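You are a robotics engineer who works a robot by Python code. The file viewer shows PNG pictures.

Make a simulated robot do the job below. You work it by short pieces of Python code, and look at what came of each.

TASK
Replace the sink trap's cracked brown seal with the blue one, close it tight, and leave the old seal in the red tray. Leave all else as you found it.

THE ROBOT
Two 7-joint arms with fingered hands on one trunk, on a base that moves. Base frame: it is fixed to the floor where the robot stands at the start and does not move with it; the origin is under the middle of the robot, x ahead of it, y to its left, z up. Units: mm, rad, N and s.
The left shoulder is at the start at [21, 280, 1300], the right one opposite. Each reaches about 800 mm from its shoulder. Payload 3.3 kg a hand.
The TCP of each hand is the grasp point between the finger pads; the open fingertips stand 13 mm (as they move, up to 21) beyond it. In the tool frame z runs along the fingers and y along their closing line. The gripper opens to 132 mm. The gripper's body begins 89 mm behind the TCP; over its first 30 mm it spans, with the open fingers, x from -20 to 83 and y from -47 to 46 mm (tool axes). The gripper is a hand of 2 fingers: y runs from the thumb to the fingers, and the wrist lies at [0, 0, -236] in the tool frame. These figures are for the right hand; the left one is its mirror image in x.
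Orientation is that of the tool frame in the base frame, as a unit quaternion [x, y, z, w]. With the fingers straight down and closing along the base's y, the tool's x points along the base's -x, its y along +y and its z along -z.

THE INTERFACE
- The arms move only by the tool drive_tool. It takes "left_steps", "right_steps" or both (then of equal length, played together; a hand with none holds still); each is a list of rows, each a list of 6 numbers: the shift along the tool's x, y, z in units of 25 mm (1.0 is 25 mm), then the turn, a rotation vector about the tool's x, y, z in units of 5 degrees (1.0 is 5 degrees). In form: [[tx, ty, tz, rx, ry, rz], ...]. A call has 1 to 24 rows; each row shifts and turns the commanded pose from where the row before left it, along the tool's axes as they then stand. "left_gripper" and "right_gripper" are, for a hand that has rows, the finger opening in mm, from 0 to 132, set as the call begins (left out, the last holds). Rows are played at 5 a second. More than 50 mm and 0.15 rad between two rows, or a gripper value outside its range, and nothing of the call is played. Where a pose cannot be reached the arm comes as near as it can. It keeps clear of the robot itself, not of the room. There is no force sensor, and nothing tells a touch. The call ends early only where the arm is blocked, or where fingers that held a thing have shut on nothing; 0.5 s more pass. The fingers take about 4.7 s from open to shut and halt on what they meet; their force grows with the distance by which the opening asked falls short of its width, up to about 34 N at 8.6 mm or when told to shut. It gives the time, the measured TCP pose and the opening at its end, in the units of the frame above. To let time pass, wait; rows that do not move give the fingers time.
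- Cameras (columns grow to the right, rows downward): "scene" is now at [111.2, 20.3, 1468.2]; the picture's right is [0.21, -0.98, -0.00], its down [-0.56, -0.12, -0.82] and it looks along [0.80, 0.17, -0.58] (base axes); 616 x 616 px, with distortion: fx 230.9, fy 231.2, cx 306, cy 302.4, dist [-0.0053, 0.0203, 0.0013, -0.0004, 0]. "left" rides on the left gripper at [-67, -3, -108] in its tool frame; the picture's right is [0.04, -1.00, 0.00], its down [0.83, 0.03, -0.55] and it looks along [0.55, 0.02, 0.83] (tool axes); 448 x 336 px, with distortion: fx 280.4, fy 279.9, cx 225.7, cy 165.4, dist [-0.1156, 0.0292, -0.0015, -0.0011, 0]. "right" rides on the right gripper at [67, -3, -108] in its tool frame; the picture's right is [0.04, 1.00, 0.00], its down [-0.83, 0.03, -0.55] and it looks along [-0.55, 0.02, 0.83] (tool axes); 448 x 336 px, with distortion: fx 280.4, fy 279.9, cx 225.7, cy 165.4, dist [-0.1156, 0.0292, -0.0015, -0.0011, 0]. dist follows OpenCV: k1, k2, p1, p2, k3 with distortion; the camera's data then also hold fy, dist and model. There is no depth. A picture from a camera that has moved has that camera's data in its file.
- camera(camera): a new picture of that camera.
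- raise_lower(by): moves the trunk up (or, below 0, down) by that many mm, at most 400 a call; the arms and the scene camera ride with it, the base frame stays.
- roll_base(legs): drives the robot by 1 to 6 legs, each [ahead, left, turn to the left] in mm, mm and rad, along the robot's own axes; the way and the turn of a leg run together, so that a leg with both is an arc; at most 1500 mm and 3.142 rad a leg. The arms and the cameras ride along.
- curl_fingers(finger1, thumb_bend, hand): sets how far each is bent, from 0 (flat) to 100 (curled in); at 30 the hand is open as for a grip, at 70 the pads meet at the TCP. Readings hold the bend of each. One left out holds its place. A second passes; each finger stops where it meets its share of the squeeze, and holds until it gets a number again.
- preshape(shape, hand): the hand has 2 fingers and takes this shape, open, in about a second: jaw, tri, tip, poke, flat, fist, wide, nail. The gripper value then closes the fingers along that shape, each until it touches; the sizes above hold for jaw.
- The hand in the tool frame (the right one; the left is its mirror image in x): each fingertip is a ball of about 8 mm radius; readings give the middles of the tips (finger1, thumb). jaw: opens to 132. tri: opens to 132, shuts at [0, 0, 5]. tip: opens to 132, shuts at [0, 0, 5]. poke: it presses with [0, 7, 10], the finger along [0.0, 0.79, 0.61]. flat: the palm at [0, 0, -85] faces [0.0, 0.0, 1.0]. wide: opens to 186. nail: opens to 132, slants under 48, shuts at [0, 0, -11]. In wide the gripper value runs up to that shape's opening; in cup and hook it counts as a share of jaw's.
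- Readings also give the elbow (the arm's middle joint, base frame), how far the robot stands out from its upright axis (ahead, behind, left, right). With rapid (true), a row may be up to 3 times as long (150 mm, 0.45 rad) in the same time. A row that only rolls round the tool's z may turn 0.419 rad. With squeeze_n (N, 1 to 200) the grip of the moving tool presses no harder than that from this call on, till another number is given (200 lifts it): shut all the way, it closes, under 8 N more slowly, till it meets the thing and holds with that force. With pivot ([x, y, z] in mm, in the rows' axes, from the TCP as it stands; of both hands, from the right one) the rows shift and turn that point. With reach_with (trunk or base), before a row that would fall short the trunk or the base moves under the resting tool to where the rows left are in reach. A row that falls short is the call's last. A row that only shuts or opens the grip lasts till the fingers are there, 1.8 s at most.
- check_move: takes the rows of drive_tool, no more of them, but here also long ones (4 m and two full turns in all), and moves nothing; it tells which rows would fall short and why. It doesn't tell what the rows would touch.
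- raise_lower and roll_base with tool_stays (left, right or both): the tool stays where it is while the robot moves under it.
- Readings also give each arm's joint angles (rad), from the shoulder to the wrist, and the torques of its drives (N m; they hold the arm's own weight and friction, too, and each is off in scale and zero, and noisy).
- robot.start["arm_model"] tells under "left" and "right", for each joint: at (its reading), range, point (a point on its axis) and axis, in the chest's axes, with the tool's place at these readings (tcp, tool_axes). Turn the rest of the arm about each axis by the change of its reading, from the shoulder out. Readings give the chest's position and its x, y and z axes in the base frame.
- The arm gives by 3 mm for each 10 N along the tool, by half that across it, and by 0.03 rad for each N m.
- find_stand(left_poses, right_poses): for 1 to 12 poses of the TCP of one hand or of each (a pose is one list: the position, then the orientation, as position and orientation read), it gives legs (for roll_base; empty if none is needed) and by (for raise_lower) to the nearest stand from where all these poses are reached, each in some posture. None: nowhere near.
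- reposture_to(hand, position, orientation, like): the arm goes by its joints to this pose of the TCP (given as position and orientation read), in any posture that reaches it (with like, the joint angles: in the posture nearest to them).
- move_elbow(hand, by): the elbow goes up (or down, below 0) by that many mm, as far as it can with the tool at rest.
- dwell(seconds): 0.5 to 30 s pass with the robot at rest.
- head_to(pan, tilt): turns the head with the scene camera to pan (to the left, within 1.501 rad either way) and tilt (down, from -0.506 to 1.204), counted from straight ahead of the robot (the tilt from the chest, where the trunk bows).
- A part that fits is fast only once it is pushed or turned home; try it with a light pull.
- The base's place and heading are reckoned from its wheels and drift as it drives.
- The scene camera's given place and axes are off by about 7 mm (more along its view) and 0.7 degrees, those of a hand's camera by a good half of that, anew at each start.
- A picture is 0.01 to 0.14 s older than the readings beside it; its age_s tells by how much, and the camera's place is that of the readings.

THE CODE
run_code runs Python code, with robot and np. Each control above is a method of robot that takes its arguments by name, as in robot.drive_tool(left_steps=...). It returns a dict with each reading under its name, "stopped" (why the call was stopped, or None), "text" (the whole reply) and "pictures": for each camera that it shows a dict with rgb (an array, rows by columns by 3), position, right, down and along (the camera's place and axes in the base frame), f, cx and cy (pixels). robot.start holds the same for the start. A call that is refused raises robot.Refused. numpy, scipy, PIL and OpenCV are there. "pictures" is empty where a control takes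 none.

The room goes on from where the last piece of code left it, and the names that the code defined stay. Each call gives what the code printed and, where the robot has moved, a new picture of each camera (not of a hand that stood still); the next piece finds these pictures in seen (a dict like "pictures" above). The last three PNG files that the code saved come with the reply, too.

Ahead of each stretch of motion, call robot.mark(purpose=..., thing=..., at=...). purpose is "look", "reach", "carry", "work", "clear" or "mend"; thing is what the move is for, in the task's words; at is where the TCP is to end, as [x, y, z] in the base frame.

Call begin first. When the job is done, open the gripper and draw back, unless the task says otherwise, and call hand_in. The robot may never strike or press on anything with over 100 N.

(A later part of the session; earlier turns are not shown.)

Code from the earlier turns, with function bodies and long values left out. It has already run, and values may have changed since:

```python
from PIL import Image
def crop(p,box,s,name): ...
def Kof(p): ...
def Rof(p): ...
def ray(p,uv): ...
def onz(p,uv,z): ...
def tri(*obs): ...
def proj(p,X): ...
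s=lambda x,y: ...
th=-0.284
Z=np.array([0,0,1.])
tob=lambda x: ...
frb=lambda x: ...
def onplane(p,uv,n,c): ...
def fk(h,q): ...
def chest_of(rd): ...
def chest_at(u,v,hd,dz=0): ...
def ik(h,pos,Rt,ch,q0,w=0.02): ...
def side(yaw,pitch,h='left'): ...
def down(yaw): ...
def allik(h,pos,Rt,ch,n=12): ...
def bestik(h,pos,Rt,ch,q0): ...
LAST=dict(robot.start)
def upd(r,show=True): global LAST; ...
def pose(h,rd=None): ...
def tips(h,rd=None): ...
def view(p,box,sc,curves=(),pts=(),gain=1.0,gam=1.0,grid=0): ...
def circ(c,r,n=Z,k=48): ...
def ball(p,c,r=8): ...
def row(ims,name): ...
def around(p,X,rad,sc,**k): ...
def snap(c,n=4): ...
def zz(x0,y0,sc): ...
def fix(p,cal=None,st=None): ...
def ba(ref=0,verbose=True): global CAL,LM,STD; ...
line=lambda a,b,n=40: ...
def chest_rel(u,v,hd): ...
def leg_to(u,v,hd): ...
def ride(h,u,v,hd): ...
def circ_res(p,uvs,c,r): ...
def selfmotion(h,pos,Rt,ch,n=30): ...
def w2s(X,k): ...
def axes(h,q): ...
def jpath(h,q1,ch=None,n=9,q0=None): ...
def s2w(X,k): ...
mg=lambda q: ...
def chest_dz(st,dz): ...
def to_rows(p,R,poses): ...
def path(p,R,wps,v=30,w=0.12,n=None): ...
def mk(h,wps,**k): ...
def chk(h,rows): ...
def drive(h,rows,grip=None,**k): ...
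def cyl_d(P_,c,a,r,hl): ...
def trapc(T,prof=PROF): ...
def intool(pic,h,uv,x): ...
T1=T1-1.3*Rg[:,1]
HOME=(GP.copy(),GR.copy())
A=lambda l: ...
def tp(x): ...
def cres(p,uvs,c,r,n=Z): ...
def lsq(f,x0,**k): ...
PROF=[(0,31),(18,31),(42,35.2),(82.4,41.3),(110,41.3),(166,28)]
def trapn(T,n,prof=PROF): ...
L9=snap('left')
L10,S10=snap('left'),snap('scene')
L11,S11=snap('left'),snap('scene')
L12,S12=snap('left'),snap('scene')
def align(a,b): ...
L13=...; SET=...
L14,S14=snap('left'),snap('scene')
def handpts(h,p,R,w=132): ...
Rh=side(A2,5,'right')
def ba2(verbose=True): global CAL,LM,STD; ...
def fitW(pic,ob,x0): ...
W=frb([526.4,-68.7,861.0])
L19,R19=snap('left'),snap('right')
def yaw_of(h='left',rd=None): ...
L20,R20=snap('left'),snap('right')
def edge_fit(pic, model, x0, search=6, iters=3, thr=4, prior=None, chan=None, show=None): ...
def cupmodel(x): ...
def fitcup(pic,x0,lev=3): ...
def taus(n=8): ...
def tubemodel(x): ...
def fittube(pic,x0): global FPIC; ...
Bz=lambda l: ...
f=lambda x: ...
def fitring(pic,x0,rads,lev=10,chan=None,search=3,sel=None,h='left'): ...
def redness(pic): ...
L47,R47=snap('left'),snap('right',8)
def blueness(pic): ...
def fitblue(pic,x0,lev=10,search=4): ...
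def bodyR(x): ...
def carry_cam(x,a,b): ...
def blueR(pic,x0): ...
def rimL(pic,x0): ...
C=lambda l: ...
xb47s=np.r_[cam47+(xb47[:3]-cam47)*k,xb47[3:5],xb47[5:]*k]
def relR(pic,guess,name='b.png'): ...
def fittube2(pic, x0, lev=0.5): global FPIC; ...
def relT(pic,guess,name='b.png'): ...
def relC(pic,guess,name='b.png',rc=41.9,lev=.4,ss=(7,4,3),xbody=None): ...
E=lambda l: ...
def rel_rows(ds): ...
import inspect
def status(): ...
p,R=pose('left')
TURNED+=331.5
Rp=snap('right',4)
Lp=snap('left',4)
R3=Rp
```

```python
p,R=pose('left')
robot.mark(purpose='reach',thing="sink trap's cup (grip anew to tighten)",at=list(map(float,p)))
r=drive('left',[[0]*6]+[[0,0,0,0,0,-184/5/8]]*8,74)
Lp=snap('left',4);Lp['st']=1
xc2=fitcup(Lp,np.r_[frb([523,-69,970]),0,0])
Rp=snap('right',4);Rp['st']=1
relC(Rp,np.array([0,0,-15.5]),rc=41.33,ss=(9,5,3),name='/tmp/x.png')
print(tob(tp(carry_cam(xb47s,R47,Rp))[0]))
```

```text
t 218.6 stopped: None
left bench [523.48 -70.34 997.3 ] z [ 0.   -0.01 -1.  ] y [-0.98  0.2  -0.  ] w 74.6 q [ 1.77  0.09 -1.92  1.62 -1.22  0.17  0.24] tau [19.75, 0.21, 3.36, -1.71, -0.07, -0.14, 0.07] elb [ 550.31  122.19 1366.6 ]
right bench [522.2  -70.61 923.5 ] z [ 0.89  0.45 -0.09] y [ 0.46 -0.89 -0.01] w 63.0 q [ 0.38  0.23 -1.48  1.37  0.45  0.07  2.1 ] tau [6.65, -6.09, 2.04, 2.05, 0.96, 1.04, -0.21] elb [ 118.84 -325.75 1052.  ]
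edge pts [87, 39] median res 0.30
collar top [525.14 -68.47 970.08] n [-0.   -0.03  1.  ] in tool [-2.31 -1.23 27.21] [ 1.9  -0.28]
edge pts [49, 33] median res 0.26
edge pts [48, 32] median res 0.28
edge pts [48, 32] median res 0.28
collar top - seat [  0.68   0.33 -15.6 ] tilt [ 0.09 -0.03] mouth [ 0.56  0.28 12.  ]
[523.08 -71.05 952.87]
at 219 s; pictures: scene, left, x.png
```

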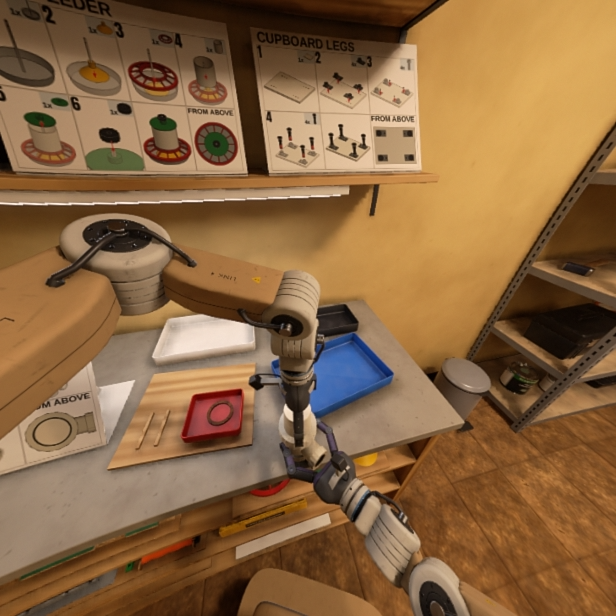

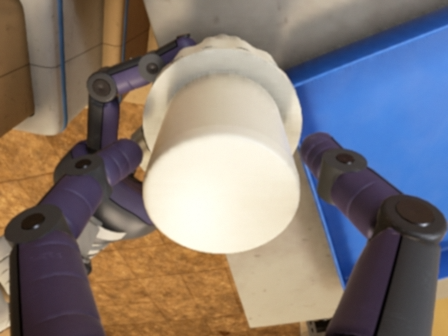

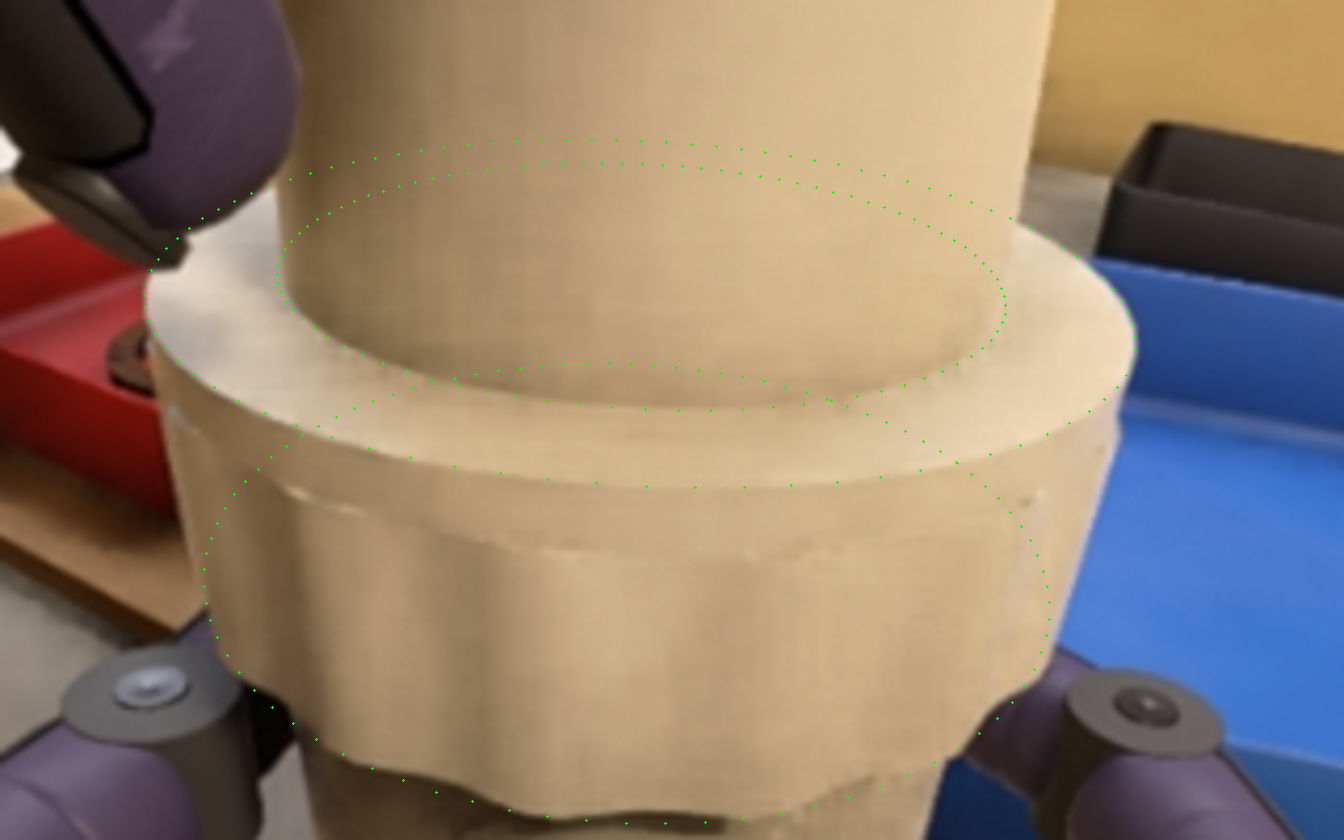

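```python
r=drive('left',[[0]*6]*2,0)
assert LAST['left_grip_width']<55
p,R=pose('left')
robot.mark(purpose='work',thing="sink trap's cup (close it tight)",at=list(map(float,p-[0,0,1])))
def tq(n=6):
    a=[robot.camera(camera='right') for i in range(n)]
    return np.mean([x['left_joint torques'] for x in a],0).round(2),np.mean([x['right_joint torques'] for x in a],0).round(2)
SEQ=[]
def rec():
    Rp=snap('right',4);Rp['st']=1;SEQ.append(Rp);print('TURNED',TURNED,'yaw',tob(pose('left')[1][:,1]),tq())
    relC(Rp,np.array([0,0,-15.]),rc=41.33,ss=(9,5,3),name='b.png')
rec()
r=drive('left',[[0,0,.07/25,0,0,67.5/8/5]]*8);TURNED+=67.5
rec()
row([view(x,(60,0,400,336),2.2) for x in SEQ[-2:]],'b.png')
```

```text
t 219.9 stopped: None
left bench [523.35 -70.27 995.7 ] z [-0. -0. -1.] y [-0.98  0.2   0.  ] w 53.0 q [ 1.77  0.09 -1.92  1.62 -1.22  0.17  0.23] tau [20.68, -0.69, 3.55, -1.58, -0.01, 0.18, 0.02] elb [ 550.85  126.41 1366.6 ]
right bench [522.05 -70.44 923.5 ] z [ 0.89  0.45 -0.09] y [ 0.46 -0.89 -0.  ] w 63.0 q [ 0.38  0.23 -1.48  1.37  0.45  0.07  2.1 ] tau [7.2, -4.92, 1.84, 1.79, 1.0, 0.68, -0.24] elb [ 118.84 -325.75 1052.  ]
Traceback (most recent call last):
  File "code105", line 12, in <module>
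    rec()
    ~~~^^
  File "code105", line 10, in rec
    Rp=snap('right',4);Rp['st']=1;SEQ.append(Rp);print('TURNED',TURNED,'yaw',tob(pose('left')[1][:,1]),tq())
                                                                                                       ~~^^
  File "code105", line 7, in tq
    return np.mean([x['left_joint torques'] for x in a],0).round(2),np.mean([x['right_joint torques'] for x in a],0).round(2)
                    ~^^^^^^^^^^^^^^^^^^^^^^
KeyError: 'left_joint torques'
at 220 s; pictures: scene, left
```

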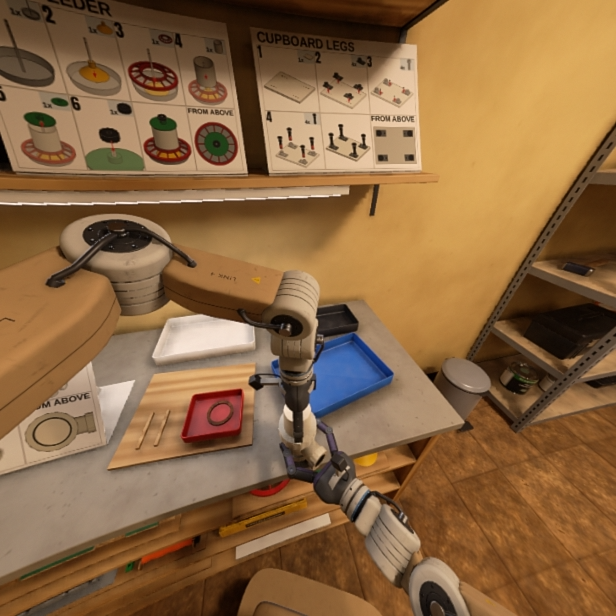

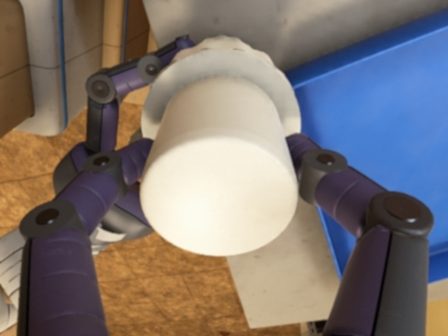

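```python
def rec():
    Rp=snap('right',4);Rp['st']=1;SEQ.append(Rp);y=tob(pose('left')[1][:,1]);print('TURNED',TURNED,'yaw',np.degrees(np.arctan2(-y[0],y[1])),'tq7',LAST['left_joint torques'][6],LAST['left_fingertips'],LAST['right_fingertips'])
    relC(Rp,np.array([0,0,-15.]),rc=41.33,ss=(9,5,3),name='b.png')
    row([view(x,(60,0,400,336),2.2) for x in SEQ[-2:]],'b.png')
rec()
r=drive('left',[[0,0,.07/25,0,0,67.5/8/5]]*8);TURNED+=67.5
rec()
```

```text
TURNED 994.5 yaw 78.69093238969346 tq7 0.02 [[-0.7, 35.3, 5.1], [0.4, -35.1, 4.2]] [[0.1, 40.1, 4.5], [0.1, -40.3, 4.0]]
edge pts [54, 34] median res 0.27
edge pts [54, 31] median res 0.27
edge pts [54, 31] median res 0.25
collar top - seat [  0.82   0.43 -15.61] tilt [0.04 0.11] mouth [ 0.74  0.31 11.99]
t 221.9 stopped: None
left bench [522.9  -70.51 995.3 ] z [ 0.  0. -1.] y [-0.2   0.98  0.  ] w 52.7 q [ 1.88  0.04 -2.09  1.66 -1.04  0.25 -0.87] tau [20.84, -0.38, 3.42, -1.56, 0.04, 0.2, -0.19] elb [ 539.08  114.95 1390.9 ]
right bench [522.01 -70.66 923.6 ] z [ 0.89  0.45 -0.09] y [ 0.45 -0.89 -0.  ] w 63.0 q [ 0.38  0.23 -1.48  1.37  0.45  0.07  2.1 ] tau [7.04, -5.47, 2.18, 1.98, 1.22, 0.43, -0.22] elb [ 121.05 -326.56 1050.7 ]
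TURNED 1062.0 yaw 11.342694361221305 tq7 -0.19 [[-0.7, 35.3, 5.1], [0.4, -35.1, 4.2]] [[0.1, 40.1, 4.5], [0.1, -40.3, 4.0]]
edge pts [52, 33] median res 0.25
edge pts [50, 32] median res 0.26
edge pts [50, 32] median res 0.26
collar top - seat [  1.06   0.67 -15.08] tilt [0.46 0.22] mouth [ 0.77  0.44 12.51]
at 222 s; pictures: scene, left, b.png
```

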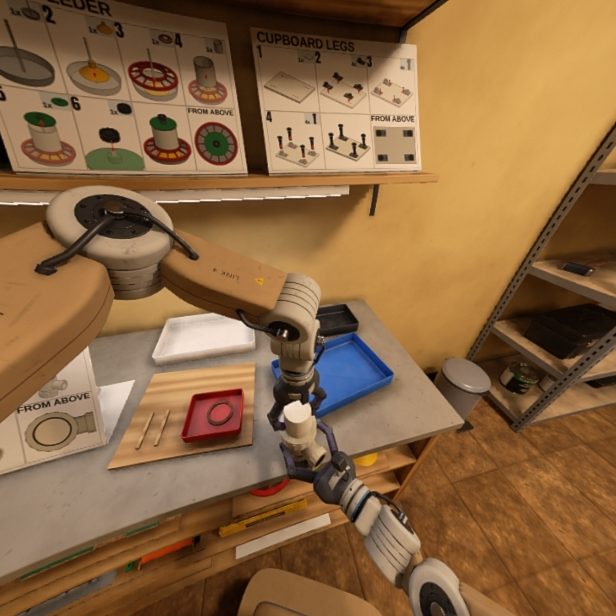

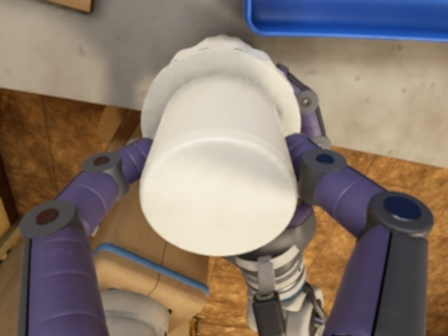

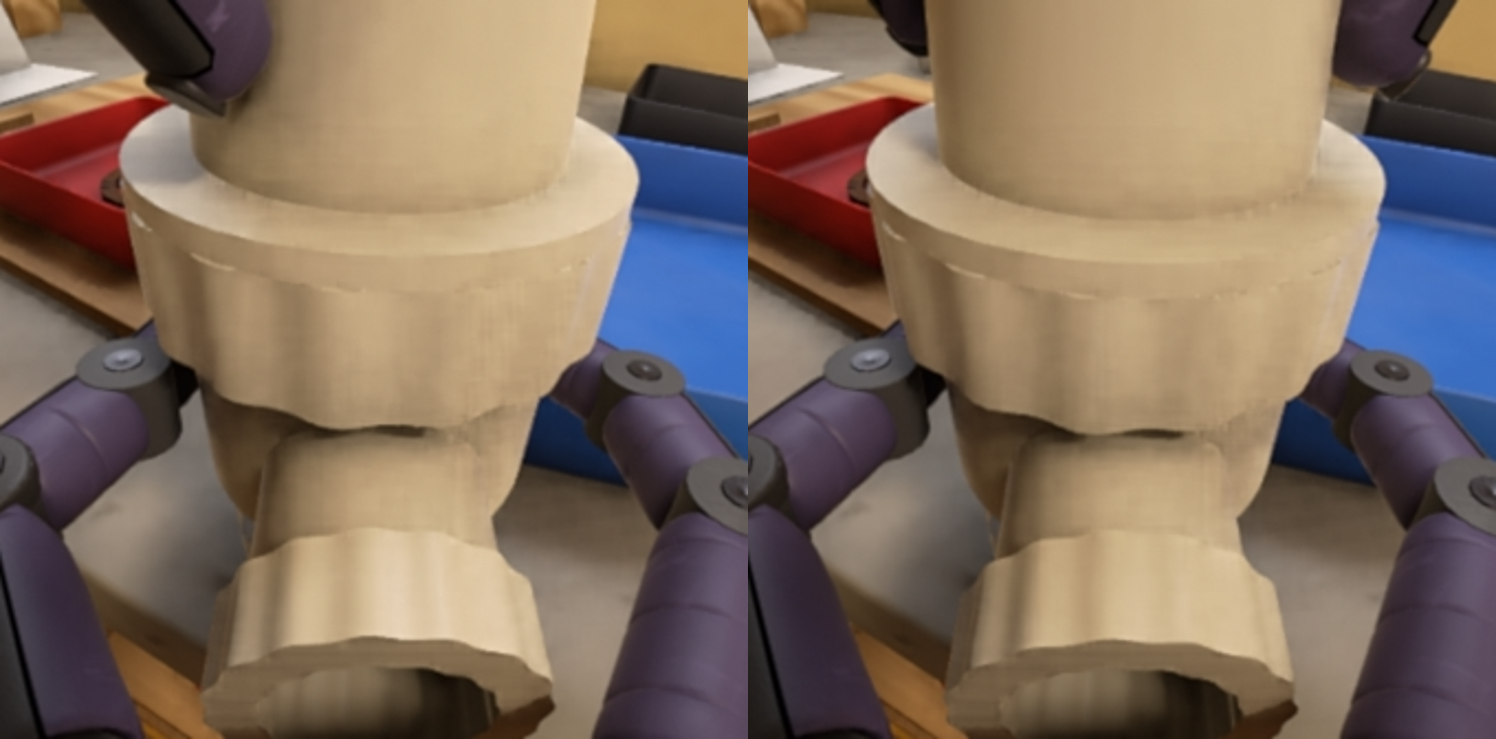

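```python
r=drive('left',[[0,0,.05/25,0,0,22.5/4/5]]*4);TURNED+=22.5
rec()
```

```text
t 223.1 stopped: None
left bench [523.72 -69.75 995.5 ] z [ 0.  0. -1.] y [0.18 0.98 0.  ] w 52.7 q [ 1.91  0.02 -2.14  1.67 -0.98  0.27 -1.23] tau [20.14, -0.29, 2.88, -1.69, -0.26, -0.1, -0.45] elb [ 538.66  110.35 1400.8 ]
right bench [522.22 -71.02 923.4 ] z [ 0.89  0.44 -0.09] y [ 0.44 -0.9  -0.01] w 63.0 q [ 0.38  0.22 -1.48  1.37  0.46  0.07  2.09] tau [6.29, -6.16, 2.07, 1.44, 0.74, 0.92, -0.26] elb [ 119.76 -327.15 1046.9 ]
TURNED 1084.5 yaw -10.550116477808134 tq7 -0.45 [[-0.7, 35.3, 5.1], [0.4, -35.1, 4.2]] [[-0.7, 39.5, 3.5], [0.1, -40.3, 4.0]]
edge pts [53, 33] median res 0.25
edge pts [53, 29] median res 0.24
edge pts [53, 28] median res 0.24
collar top - seat [  1.     0.57 -14.92] tilt [-0.01  0.05] mouth [ 0.92  0.5  12.68]
at 223 s; pictures: scene, left, b.png
```

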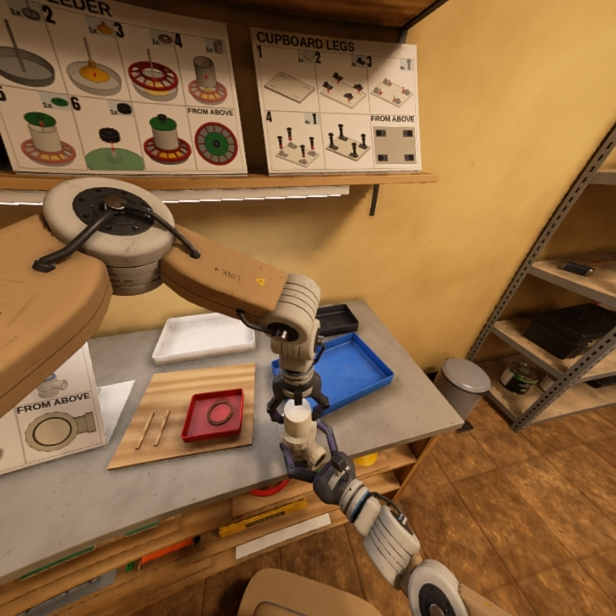

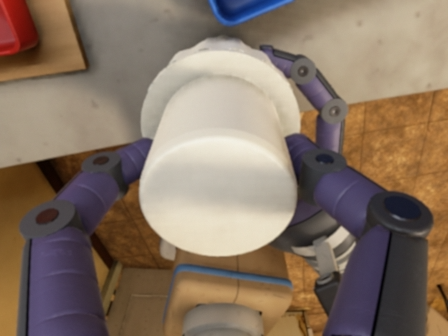

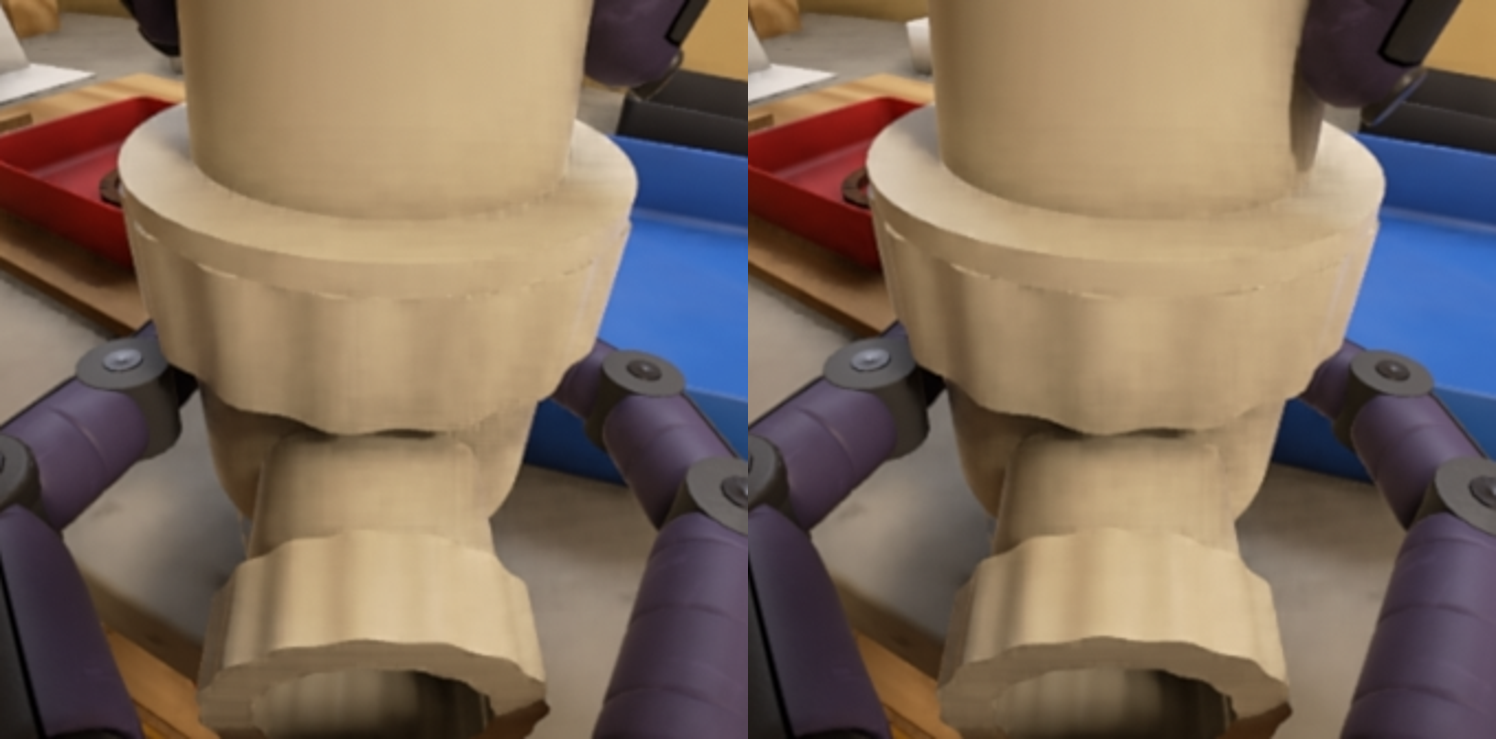

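```python
r=drive('left',[[0,0,.03/25,0,0,11.25/3/5]]*3);TURNED+=11.25
rec()
```

```text
t 224.0 stopped: None
left bench [523.53 -69.8  995.6 ] z [ 0. -0. -1.] y [ 0.36  0.93 -0.  ] w 52.3 q [ 1.92  0.02 -2.16  1.67 -0.95  0.29 -1.4 ] tau [20.55, -0.64, 2.89, -2.37, -0.13, 0.04, -0.9] elb [ 535.2   114.34 1402.6 ]
right bench [522.55 -70.72 923.4 ] z [ 0.9   0.43 -0.09] y [ 0.43 -0.9  -0.01] w 62.5 q [ 0.37  0.22 -1.47  1.37  0.47  0.06  2.09] tau [5.43, -4.85, 1.76, 1.5, 0.44, 0.89, -0.17] elb [ 117.81 -326.88 1046.  ]
TURNED 1095.75 yaw -21.178021258460085 tq7 -0.9 [[0.0, 34.0, 5.1], [0.1, -33.8, 3.7]] [[-0.1, 39.4, 4.9], [0.3, -41.1, 3.6]]
edge pts [54, 33] median res 0.30
edge pts [54, 32] median res 0.26
edge pts [53, 32] median res 0.26
collar top - seat [  2.19   1.66 -14.99] tilt [-0.01  0.21] mouth [ 2.11  1.5  12.61]
at 224 s; pictures: scene, left, b.png
```

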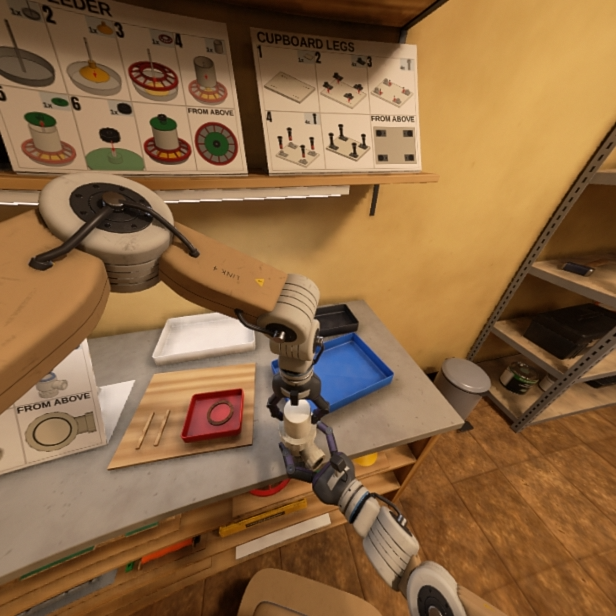

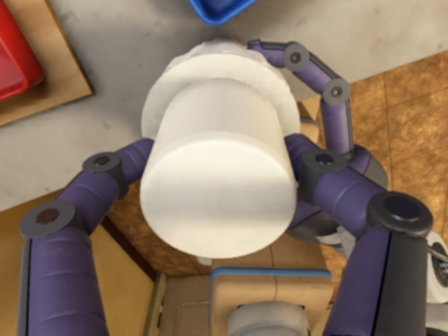

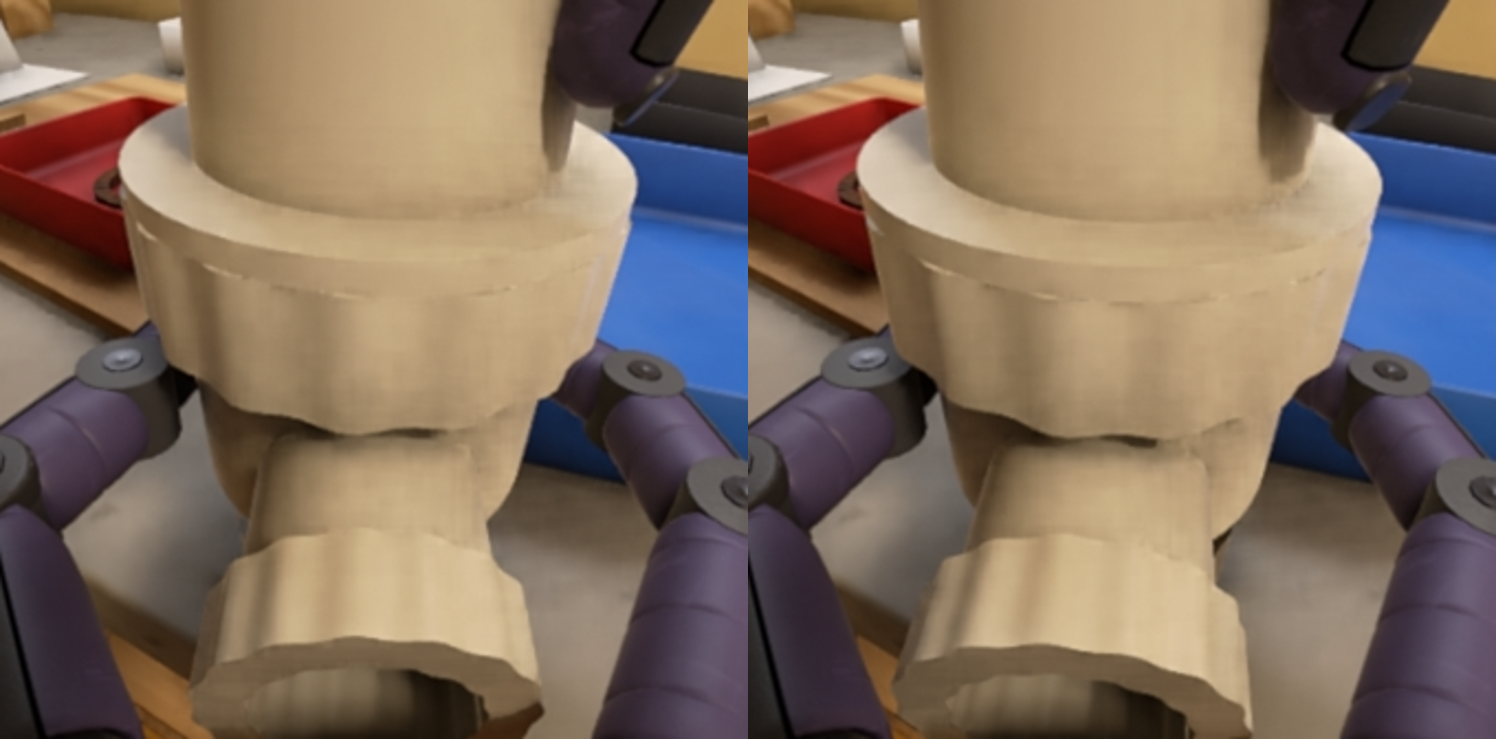

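```python
from scipy import ndimage as ndi
def collar(pic,x0):
    cam=fix(pic)['position']
    def m(x):
        o,n=tp(x);near=lambda uv,X:((cam-X)*(X-o)*[1,1,0]).sum(1)>0
        return [(o,41.33,n,lambda uv,X:(X-o)@Rh[:,2]<14),(o,30.9,n,near)]
    x=x0.copy()
    for s_ in (9,5,3): x,_=edge_fit(pic,m,x,search=s_,thr=1.5,prior=lambda x:3*(x[3:5]-x0[3:5]))
    return x
import io,contextlib
ims=[]
for nm,pic in [('R19',R19),('R20',R20)]+[(str(i),s) for i,s in enumerate(SEQ[-4:])]:
    with contextlib.redirect_stdout(io.StringIO()):
        xb=carry_cam(xb47s,R47,pic);x=collar(pic,xb+np.r_[0,0,15,0,0])
    o,n=tp(x);print(nm,tob(o))
    an=np.radians(np.arange(207-60,207+60,.1))+th
    out=[]
    for dz in np.arange(0,34,.25):
        X=o-dz*n+41.3*np.c_[np.cos(an),np.sin(an),0*an]
        uv=proj(fix(pic),X)
        out.append(np.stack([ndi.map_coordinates(pic['rgb'][...,c].astype(float),[uv[:,1],uv[:,0]],order=1) for c in range(3)],-1))
    # nut's top, plane 26 below collar top
    for rr in np.arange(50,80,.3):
        X=o-27*n+rr*np.c_[np.cos(an),np.sin(an),0*an]
        uv=proj(fix(pic),X)
        out.append(np.stack([ndi.map_coordinates(pic['rgb'][...,c].astype(float),[uv[:,1],uv[:,0]],order=1) for c in range(3)],-1))
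    ims.append(np.array(out))
Image.fromarray(np.clip((np.vstack(ims)-60)*1.5,0,255).astype(np.uint8)).save('a.png')
def ph(im):
    g=im[40:95].mean((0,2));g=g-ndi.uniform_filter1d(g,225);a=np.arange(len(g))*.1-60
    w=np.abs(a)<45
    return np.degrees(np.angle((g*w*np.exp(1j*16*np.radians(a))).sum()))/16
def sh(a,b):
    A_=ndi.gaussian_filter(a[150:215].mean(2),(1,4),order=(0,1));B_=ndi.gaussian_filter(b[150:215].mean(2),(1,4),order=(0,1))
    s=[(A_[:,350:850]*B_[:,350+d:850+d]).sum() for d in range(-120,121)];return (np.argmax(s)-120)*.1
for im in ims: print('rib phase',round(ph(im),2),'outlet',round(sh(ims[2],im),2),'rel',round((ph(im)-sh(ims[2],im))%22.5,2))
```

```text
R19 [524.82 -68.96 970.09]
R20 [524.03 -69.34 970.68]
0 [521.39 -71.21 969.21]
1 [522.26 -71.35 969.14]
2 [521.27 -71.22 968.92]
3 [520.23 -69.34 968.86]
rib phase 10.21 outlet -1.3 rel 11.51
rib phase 9.8 outlet -0.5 rel 10.3
rib phase -2.92 outlet 0.0 rel 19.58
rib phase -1.39 outlet -0.6 rel 21.71
rib phase -0.28 outlet -1.4 rel 1.12
rib phase -6.58 outlet -5.1 rel 21.02
at 224 s; pictures: a.png
```

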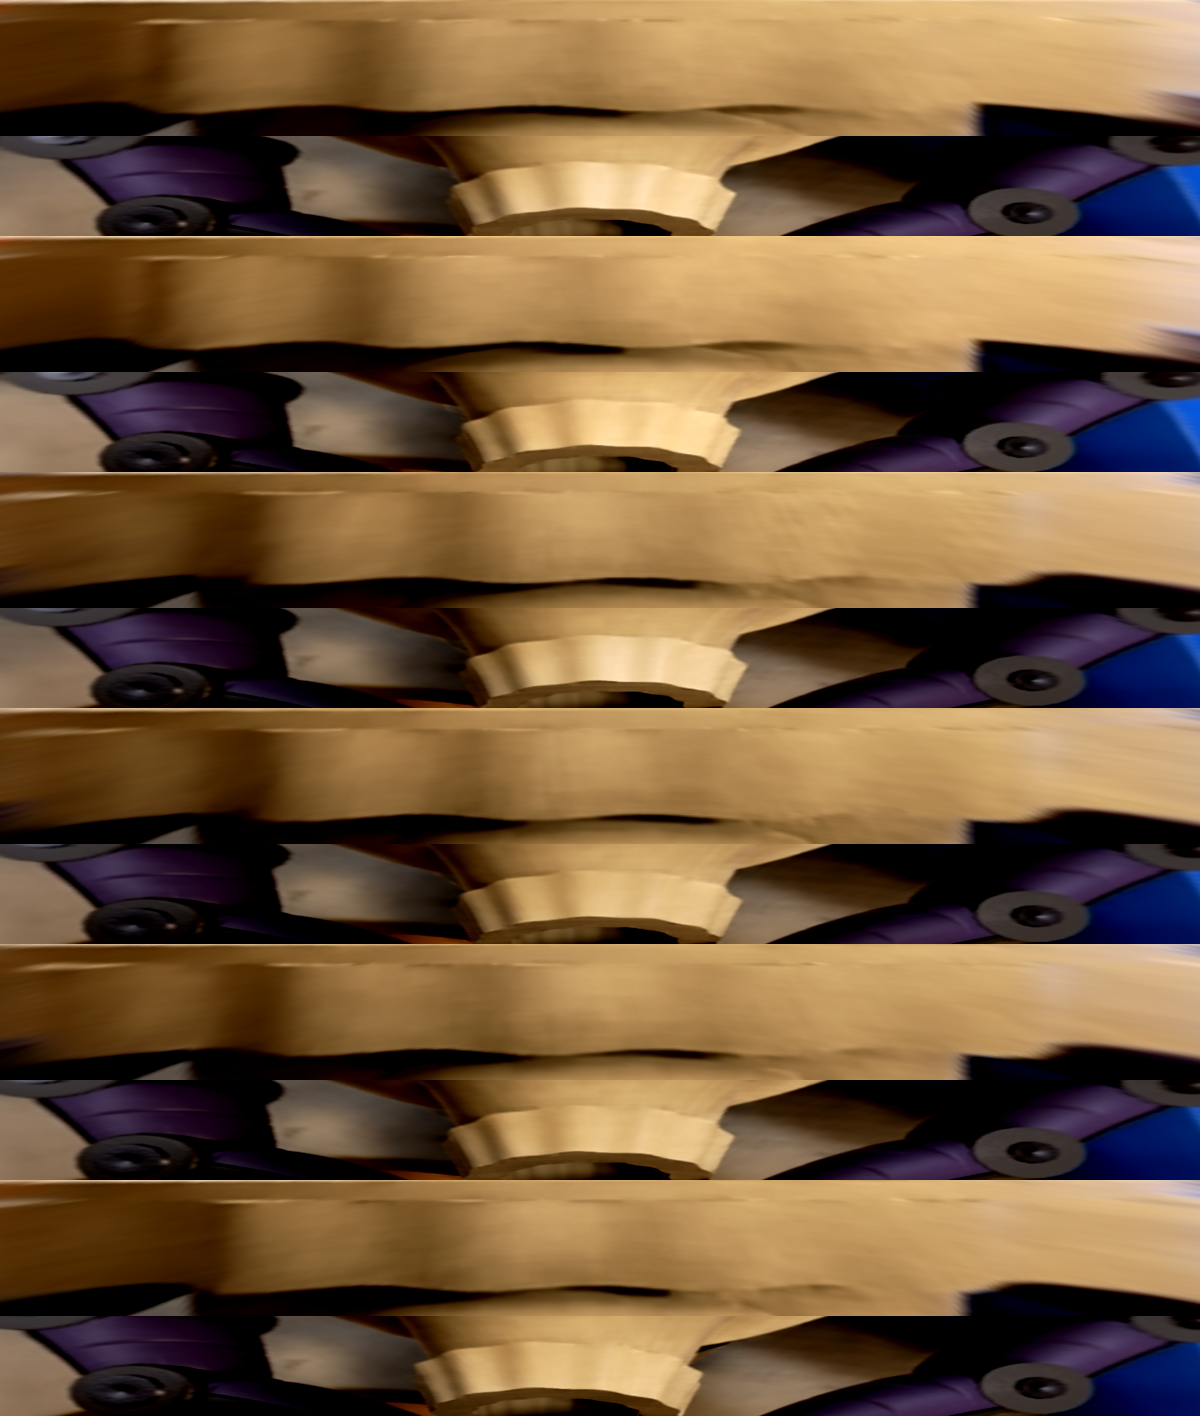

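```python
r=drive('left',[[0,0,0,0,0,8/3/5]]*3);TURNED+=8
rec()
def unwrap(pic):
    with contextlib.redirect_stdout(io.StringIO()):
        xb=carry_cam(xb47s,R47,pic);x=collar(pic,xb+np.r_[0,0,15,0,0]);x=collar(pic,np.r_[x[:3],xb[3:]])
    o,n=tp(x);print(tob(o))
    an=np.radians(np.arange(207-60,207+60,.1))+th;out=[]
    for dz,rr in [(d,41.3) for d in np.arange(0,34,.25)]+[(27,r_) for r_ in np.arange(50,80,.3)]:
        uv=proj(fix(pic),o-dz*n+rr*np.c_[np.cos(an),np.sin(an),0*an])
        out.append(np.stack([ndi.map_coordinates(pic['rgb'][...,c].astype(float),[uv[:,1],uv[:,0]],order=1) for c in range(3)],-1))
    return np.array(out)
ims.append(unwrap(SEQ[-1]))
print(ph(ims[-2]),ph(ims[-1]),sh(ims[-2],ims[-1]))
Image.fromarray(np.clip((np.vstack(ims[-3:])-60)*1.5,0,255).astype(np.uint8)).save('a.png')
```

```text
t 225.2 stopped: None
left bench [523.35 -69.54 995.9 ] z [-0. -0. -1.] y [ 0.48  0.87 -0.  ] w 52.3 q [ 1.94  0.01 -2.18  1.67 -0.93  0.29 -1.53] tau [18.9, 0.04, 2.11, -1.11, -0.47, 0.14, -1.11] elb [ 532.39  111.13 1406.2 ]
right bench [522.56 -70.4  923.4 ] z [ 0.9   0.43 -0.09] y [ 0.43 -0.9  -0.01] w 62.5 q [ 0.37  0.21 -1.47  1.37  0.47  0.06  2.09] tau [6.25, -4.14, 1.67, 1.4, 0.64, 0.78, -0.31] elb [ 121.42 -323.54 1049.4 ]
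TURNED 1103.75 yaw -29.011839506892223 tq7 -1.11 [[0.0, 34.0, 5.1], [0.1, -33.8, 3.7]] [[0.7, 37.6, 3.4], [0.7, -40.8, 5.3]]
edge pts [52, 33] median res 0.28
edge pts [50, 33] median res 0.27
edge pts [51, 33] median res 0.29
collar top - seat [  3.3    2.47 -15.07] tilt [-0.27  0.34] mouth [ 3.4   2.29 12.53]
[519.11 -70.4  968.49]
-6.580829438618395 -9.568979876768422 -2.2
at 225 s; pictures: scene, left, b.png, a.png
```

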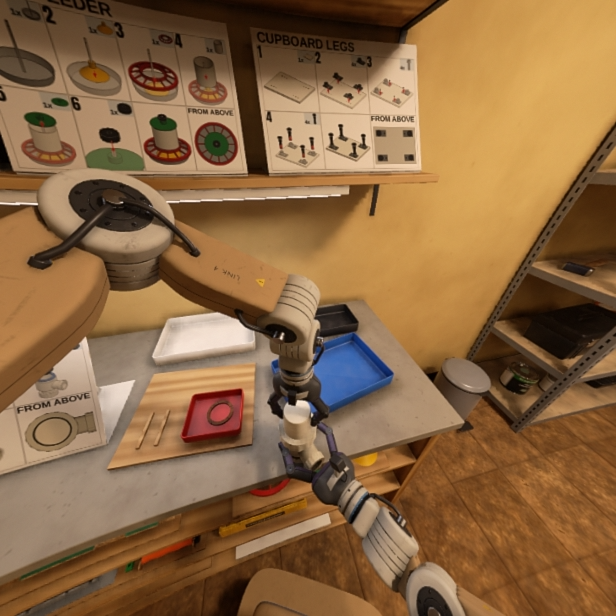

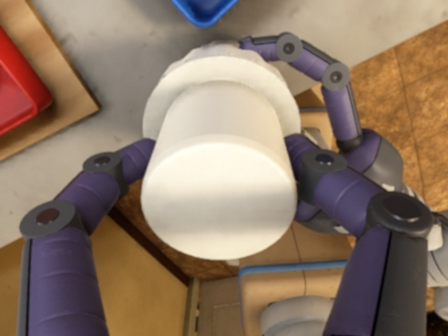

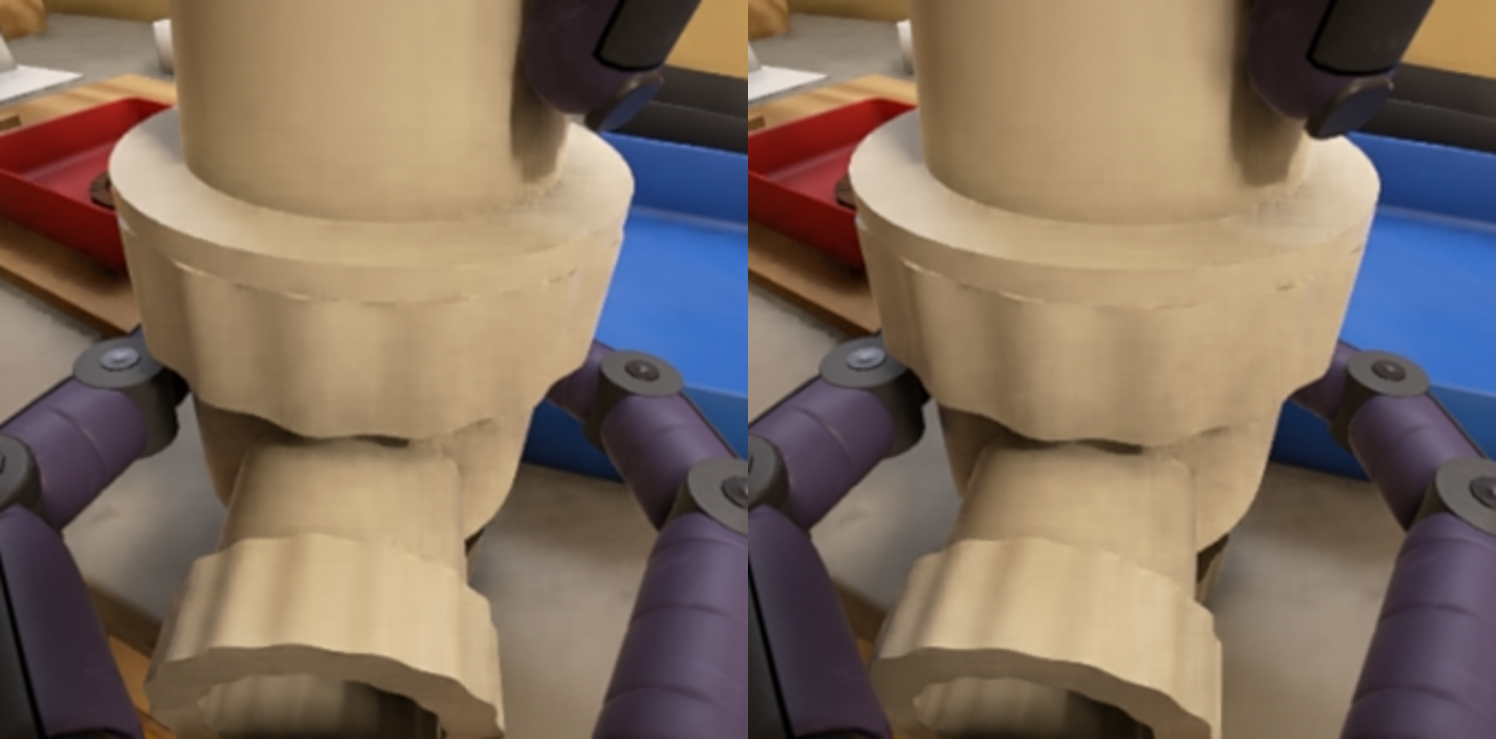

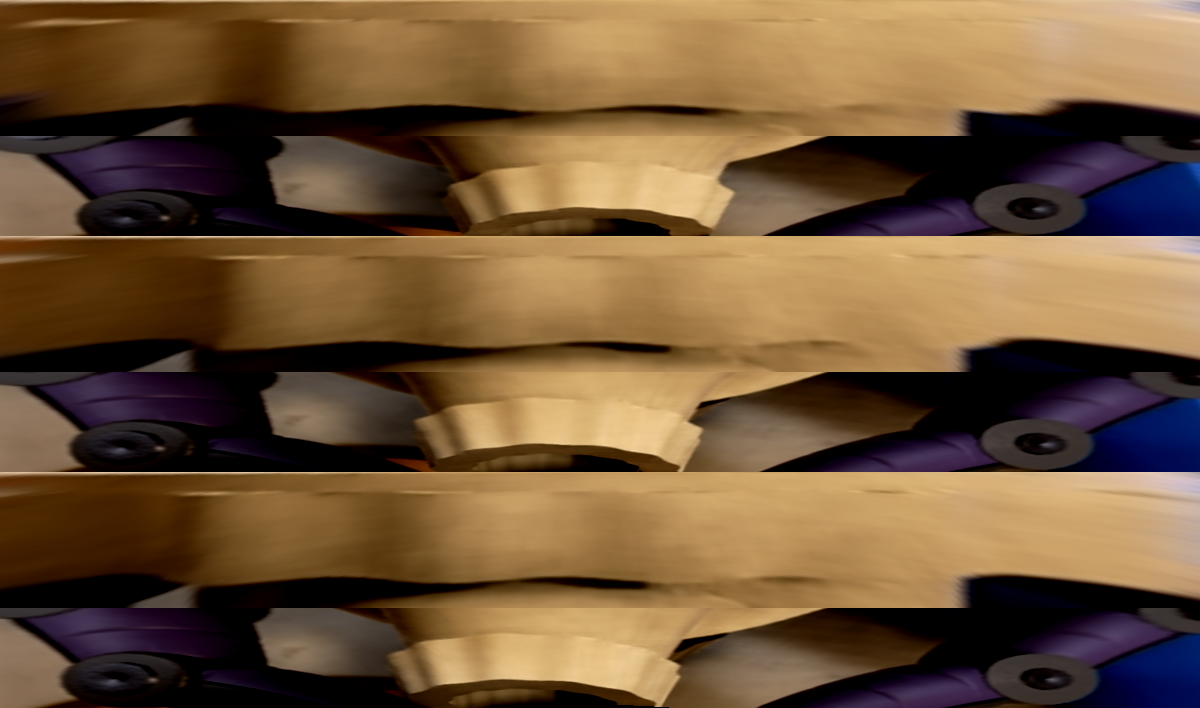

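```python
for k in ['R7','R17','R18']+['L%d'%i for i in range(4,18)]:
    d=globals()[k].get('rd')
    if d is None: continue
    pl,Rl=pose('left',d);pr,Rr=pose('right',d);z=tob(Rl[:,2])
    print(k,d['clock'],'L',tob(pl).round(1),'yaw %.1f pitch %.1f'%(np.degrees(np.arctan2(-tob(Rl[:,1])[0],tob(Rl[:,1])[1])),-np.degrees(np.arcsin(z[2]))),'roll',round(np.degrees(Rl[2,1]),1),d['left_grip_width'],np.round(d['left_joint angles'],2),'R',tob(pr).round(0),tob(Rr[:,2]).round(2),d['chest position'][2])
print('W',W,'T1',T1,'HOME',HOME,'SET',SET)
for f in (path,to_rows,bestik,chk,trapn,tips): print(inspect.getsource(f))
```

```text
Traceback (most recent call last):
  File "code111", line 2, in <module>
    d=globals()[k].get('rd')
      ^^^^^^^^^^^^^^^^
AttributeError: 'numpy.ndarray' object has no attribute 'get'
at 225 s; pictures: none, as the robot has not moved
```

```python
for k in ['R7','R17','R18']+['L%d'%i for i in range(4,18)]:
    if not isinstance(globals()[k],dict): continue
    d=globals()[k].get('rd')
    if d is None: continue
    pl,Rl=pose('left',d);pr,Rr=pose('right',d);z=tob(Rl[:,2])
    print(k,d['clock'],'L',tob(pl).round(1),'yaw %.1f pitch %.1f'%(np.degrees(np.arctan2(-tob(Rl[:,1])[0],tob(Rl[:,1])[1])),-np.degrees(np.arcsin(z[2]))),'roll',round(np.degrees(Rl[2,1]),1),d['left_grip_width'],np.round(d['left_joint angles'],2),'R',tob(pr).round(0),tob(Rr[:,2]).round(2),d['chest position'][2])
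print('W',W,'T1',T1,'HOME',HOME,'SET',SET)
```

```text
R17 48.5 L [ 526.9  -68.5 1002.7] yaw -72.9 pitch 89.7 roll -0.1 51.7 [ 1.95  0.02 -2.17  1.68 -0.94  0.3  -2.3 ] R [ 431. -116.  932.] [ 0.89  0.45 -0.09] 1319.1
R18 50.2 L [ 526.5  -68.4 1002.2] yaw -72.9 pitch 89.7 roll -0.0 51.7 [ 1.95  0.02 -2.17  1.68 -0.94  0.3  -2.3 ] R [522. -70. 924.] [ 0.89  0.45 -0.09] 1319.1
L4 12.0 L [916.2 381.3 991.4] yaw 46.8 pitch 21.9 roll 0.1 111.5 [ 1.01  0.95 -0.86  1.31 -0.41 -1.55 -2.86] R [ 450. -262.  992.] [-0. -0. -1.] 1178.6
L5 16.1 L [971.7 438.2 960. ] yaw 47.2 pitch 22.0 roll 0.1 75.2 [ 1.28  0.86 -1.31  0.76 -0.42 -1.11 -2.69] R [ 450. -262.  991.] [-0. -0. -1.] 1178.6
L6 17.6 L [ 957.6  420.8 1014.3] yaw 47.0 pitch 21.9 roll -0.2 75.2 [ 1.36  0.94 -1.22  0.98 -0.68 -1.26 -2.58] R [ 450. -262.  991.] [-0. -0. -1.] 1179.7
L7 17.6 L [ 957.6  420.8 1014.3] yaw 47.0 pitch 21.9 roll -0.2 75.2 [ 1.36  0.94 -1.22  0.98 -0.68 -1.26 -2.58] R [ 450. -262.  991.] [-0. -0. -1.] 1179.7
L8 20.1 L [956.7 420.9 969.4] yaw 47.1 pitch 24.8 roll -0.2 99.4 [ 1.3   0.9  -1.24  0.89 -0.63 -1.19 -2.56] R [ 450. -262.  991.] [-0. -0. -1.] 1179.7
L9 23.1 L [961.1 424.6 940.9] yaw 47.0 pitch 24.4 roll 0.1 66.2 [ 1.27  0.86 -1.31  0.81 -0.54 -1.13 -2.57] R [ 450. -262.  991.] [-0. -0. -1.] 1179.7
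L10 24.6 L [ 943.5  407.2 1003.7] yaw 47.0 pitch 24.4 roll 0.1 66.3 [ 1.32  0.93 -1.12  1.02 -0.82 -1.31 -2.49] R [ 450. -262.  991.] [-0. -0. -1.] 1179.7
L11 29.9 L [ 829.3  261.  1004.4] yaw 19.8 pitch 24.6 roll 0.0 63.1 [ 1.15  1.02 -1.62  1.74 -0.67 -1.41 -2.11] R [ 450. -262. 1131.] [-0. -0. -1.] 1317.0
L12 34.4 L [527.8 -69.4 964.8] yaw -35.9 pitch 24.4 roll 0.3 63.1 [ 1.09  0.24 -2.03  2.07 -0.89 -1.85 -1.91] R [ 450. -263. 1131.] [-0. -0. -1.] 1319.6
L13 35.6 L [524.9 -67.  936.2] yaw -35.6 pitch 19.6 roll 2.5 63.4 [ 1.06  0.12 -2.19  1.9  -0.92 -1.93 -1.74] R [ 449. -263. 1131.] [-0. -0. -1.] 1319.6
L14 37.0 L [525.  -67.2 935.9] yaw -35.6 pitch 19.6 roll 2.3 111.2 [ 1.06  0.12 -2.19  1.9  -0.92 -1.93 -1.74] R [ 449. -263. 1131.] [-0. -0. -1.] 1319.7
L15 40.7 L [ 522.6  -68.  1001. ] yaw -85.2 pitch 89.9 roll -0.1 110.0 [ 1.97  0.   -2.21  1.7  -0.9   0.31 -2.48] R [ 449. -263. 1131.] [-0. -0. -1.] 1319.6
L16 43.3 L [ 526.4  -68.5 1001.1] yaw -102.8 pitch 89.8 roll 0.2 51.8 [ 2.   -0.02 -2.26  1.7  -0.84  0.33 -2.78] R [ 449. -264. 1131.] [-0. -0. -1.] 1318.7
L17 48.5 L [ 526.9  -68.5 1002.7] yaw -72.9 pitch 89.7 roll -0.1 51.7 [ 1.95  0.02 -2.17  1.68 -0.94  0.3  -2.3 ] R [ 431. -116.  932.] [ 0.89  0.45 -0.09] 1319.1
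W [ 486.06 -213.44  861.  ] T1 [1057.5   149.54  861.2 ] HOME (array([1055.6,  148.4,  960. ]), array([[-0.32, -0.51,  0.8 ],
       [-0.19,  0.86,  0.48],
       [-0.93,  0.  , -0.37]])) SET (array([ 486.68, -210.64,  936.75]), array([[-0.17,  0.79,  0.59],
       [ 0.29,  0.61, -0.73],
       [-0.94,  0.05, -0.33]]))
at 225 s; pictures: none, as the robot has not moved
```

```python
p,R=pose('right')
wps=[(p-105*R[:,2],R),(frb([385,-185,1000]),side(15,15,'right'))]
rows=mk('right',wps,v=28)
chk('right',rows)
txt=robot.check_move(right_steps=rows)['text']
assert 'every row is in reach' in txt
robot.mark(purpose='clear',thing="sink trap's body",at=list(map(float,wps[-1][0])))
r=drive('right',[[0]*6]+rows,112)
status()
```

```text
9 rows: every row is in reach
right fingertips at the last pose, as now bent (base frame): [[321.0, -327.0, 999.0], [323.0, -248.0, 999.0]]
t 228.6 stopped: None
left bench [523.25 -69.57 995.7 ] z [ 0.  0. -1.] y [0.51 0.86 0.  ] w 52.3 q [ 1.94  0.01 -2.19  1.67 -0.93  0.3  -1.56] tau [20.21, 0.04, 3.25, -2.42, 0.16, -0.2, 0.0] elb [ 531.51  108.79 1408.4 ]
right bench [ 387.2  -188.77  999.2 ] z [ 0.93  0.27 -0.26] y [ 0.28 -0.96 -0.  ] w 112.0 q [ 0.18  0.82 -1.47  2.27  0.65 -0.34  1.84] tau [3.32, 1.88, 1.58, 1.99, 0.57, 1.21, -0.22] elb [ -10.48 -438.4  1105.8 ]
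left [523.25 -69.57 995.7 ] z [ 0.  0. -1.] w 52.3 j7 -1.557 tq [20.21, 0.04, 3.25, -2.42, 0.16, -0.2, 0.0] [[0.0, 34.0, 5.1], [0.1, -33.8, 3.7]]
right [ 387.2  -188.77  999.2 ] z [ 0.93  0.28 -0.26] w 112.0 j7 1.845 tq [3.32, 1.88, 1.58, 1.99, 0.57, 1.21, -0.22] [[0.2, 64.0, 5.3], [-0.8, -64.5, 4.8]]
at 229 s; pictures: scene, right
```

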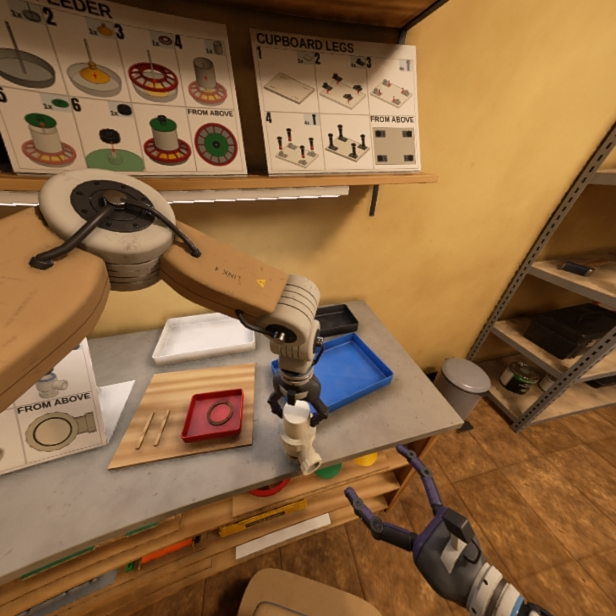

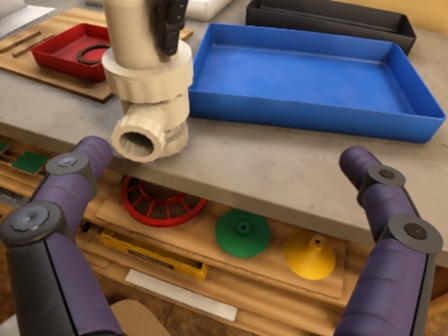

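```python
Rq=snap('right',4);Rq['st']=1
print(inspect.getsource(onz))
X=onz(fix(Rq),[[135.5,143.5]],923)
X=np.array(X).reshape(-1,3)[0];d=tob(X)-[522.5,-70,923];print(tob(X),np.hypot(*d[:2]),np.degrees(np.arctan2(d[1],d[0]))%360)
Tn=frb([522.5,-70,861])
def outl(T,ang,n=Z):
    a=th+np.radians(ang);e=np.array([np.cos(a),np.sin(a),0]);return [circ(T+62*n+75*e,22,e,60)]
view(fix(Rq),(80,0,240,180),5,curves=trapn(Tn,Z)+outl(Tn,199)).save('a.png')
row([view(L9,(0,0,448,336),1.5),view(L10,(0,0,448,336),1.5),view(L11,(0,0,448,336),1.5)],'b.png')
row([view(L12,(0,0,448,336),1.5),view(L13,(0,0,448,336),1.5),view(L14,(0,0,448,336),1.5)],'c.png')
print(PROF)
```

```text
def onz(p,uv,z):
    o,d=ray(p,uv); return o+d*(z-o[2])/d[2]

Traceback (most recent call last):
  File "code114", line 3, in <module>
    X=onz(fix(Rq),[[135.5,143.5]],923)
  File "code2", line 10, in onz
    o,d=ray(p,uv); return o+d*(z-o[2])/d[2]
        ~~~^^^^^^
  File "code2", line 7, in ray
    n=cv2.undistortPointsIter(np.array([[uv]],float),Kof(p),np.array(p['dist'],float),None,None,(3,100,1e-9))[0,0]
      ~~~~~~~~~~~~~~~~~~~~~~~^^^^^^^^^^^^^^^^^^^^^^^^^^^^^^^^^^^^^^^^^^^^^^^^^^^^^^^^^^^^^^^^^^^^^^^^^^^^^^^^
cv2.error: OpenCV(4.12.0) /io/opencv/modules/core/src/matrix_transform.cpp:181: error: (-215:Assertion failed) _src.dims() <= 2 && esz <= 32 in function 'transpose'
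at 229 s; pictures: none, as the robot has not moved
```

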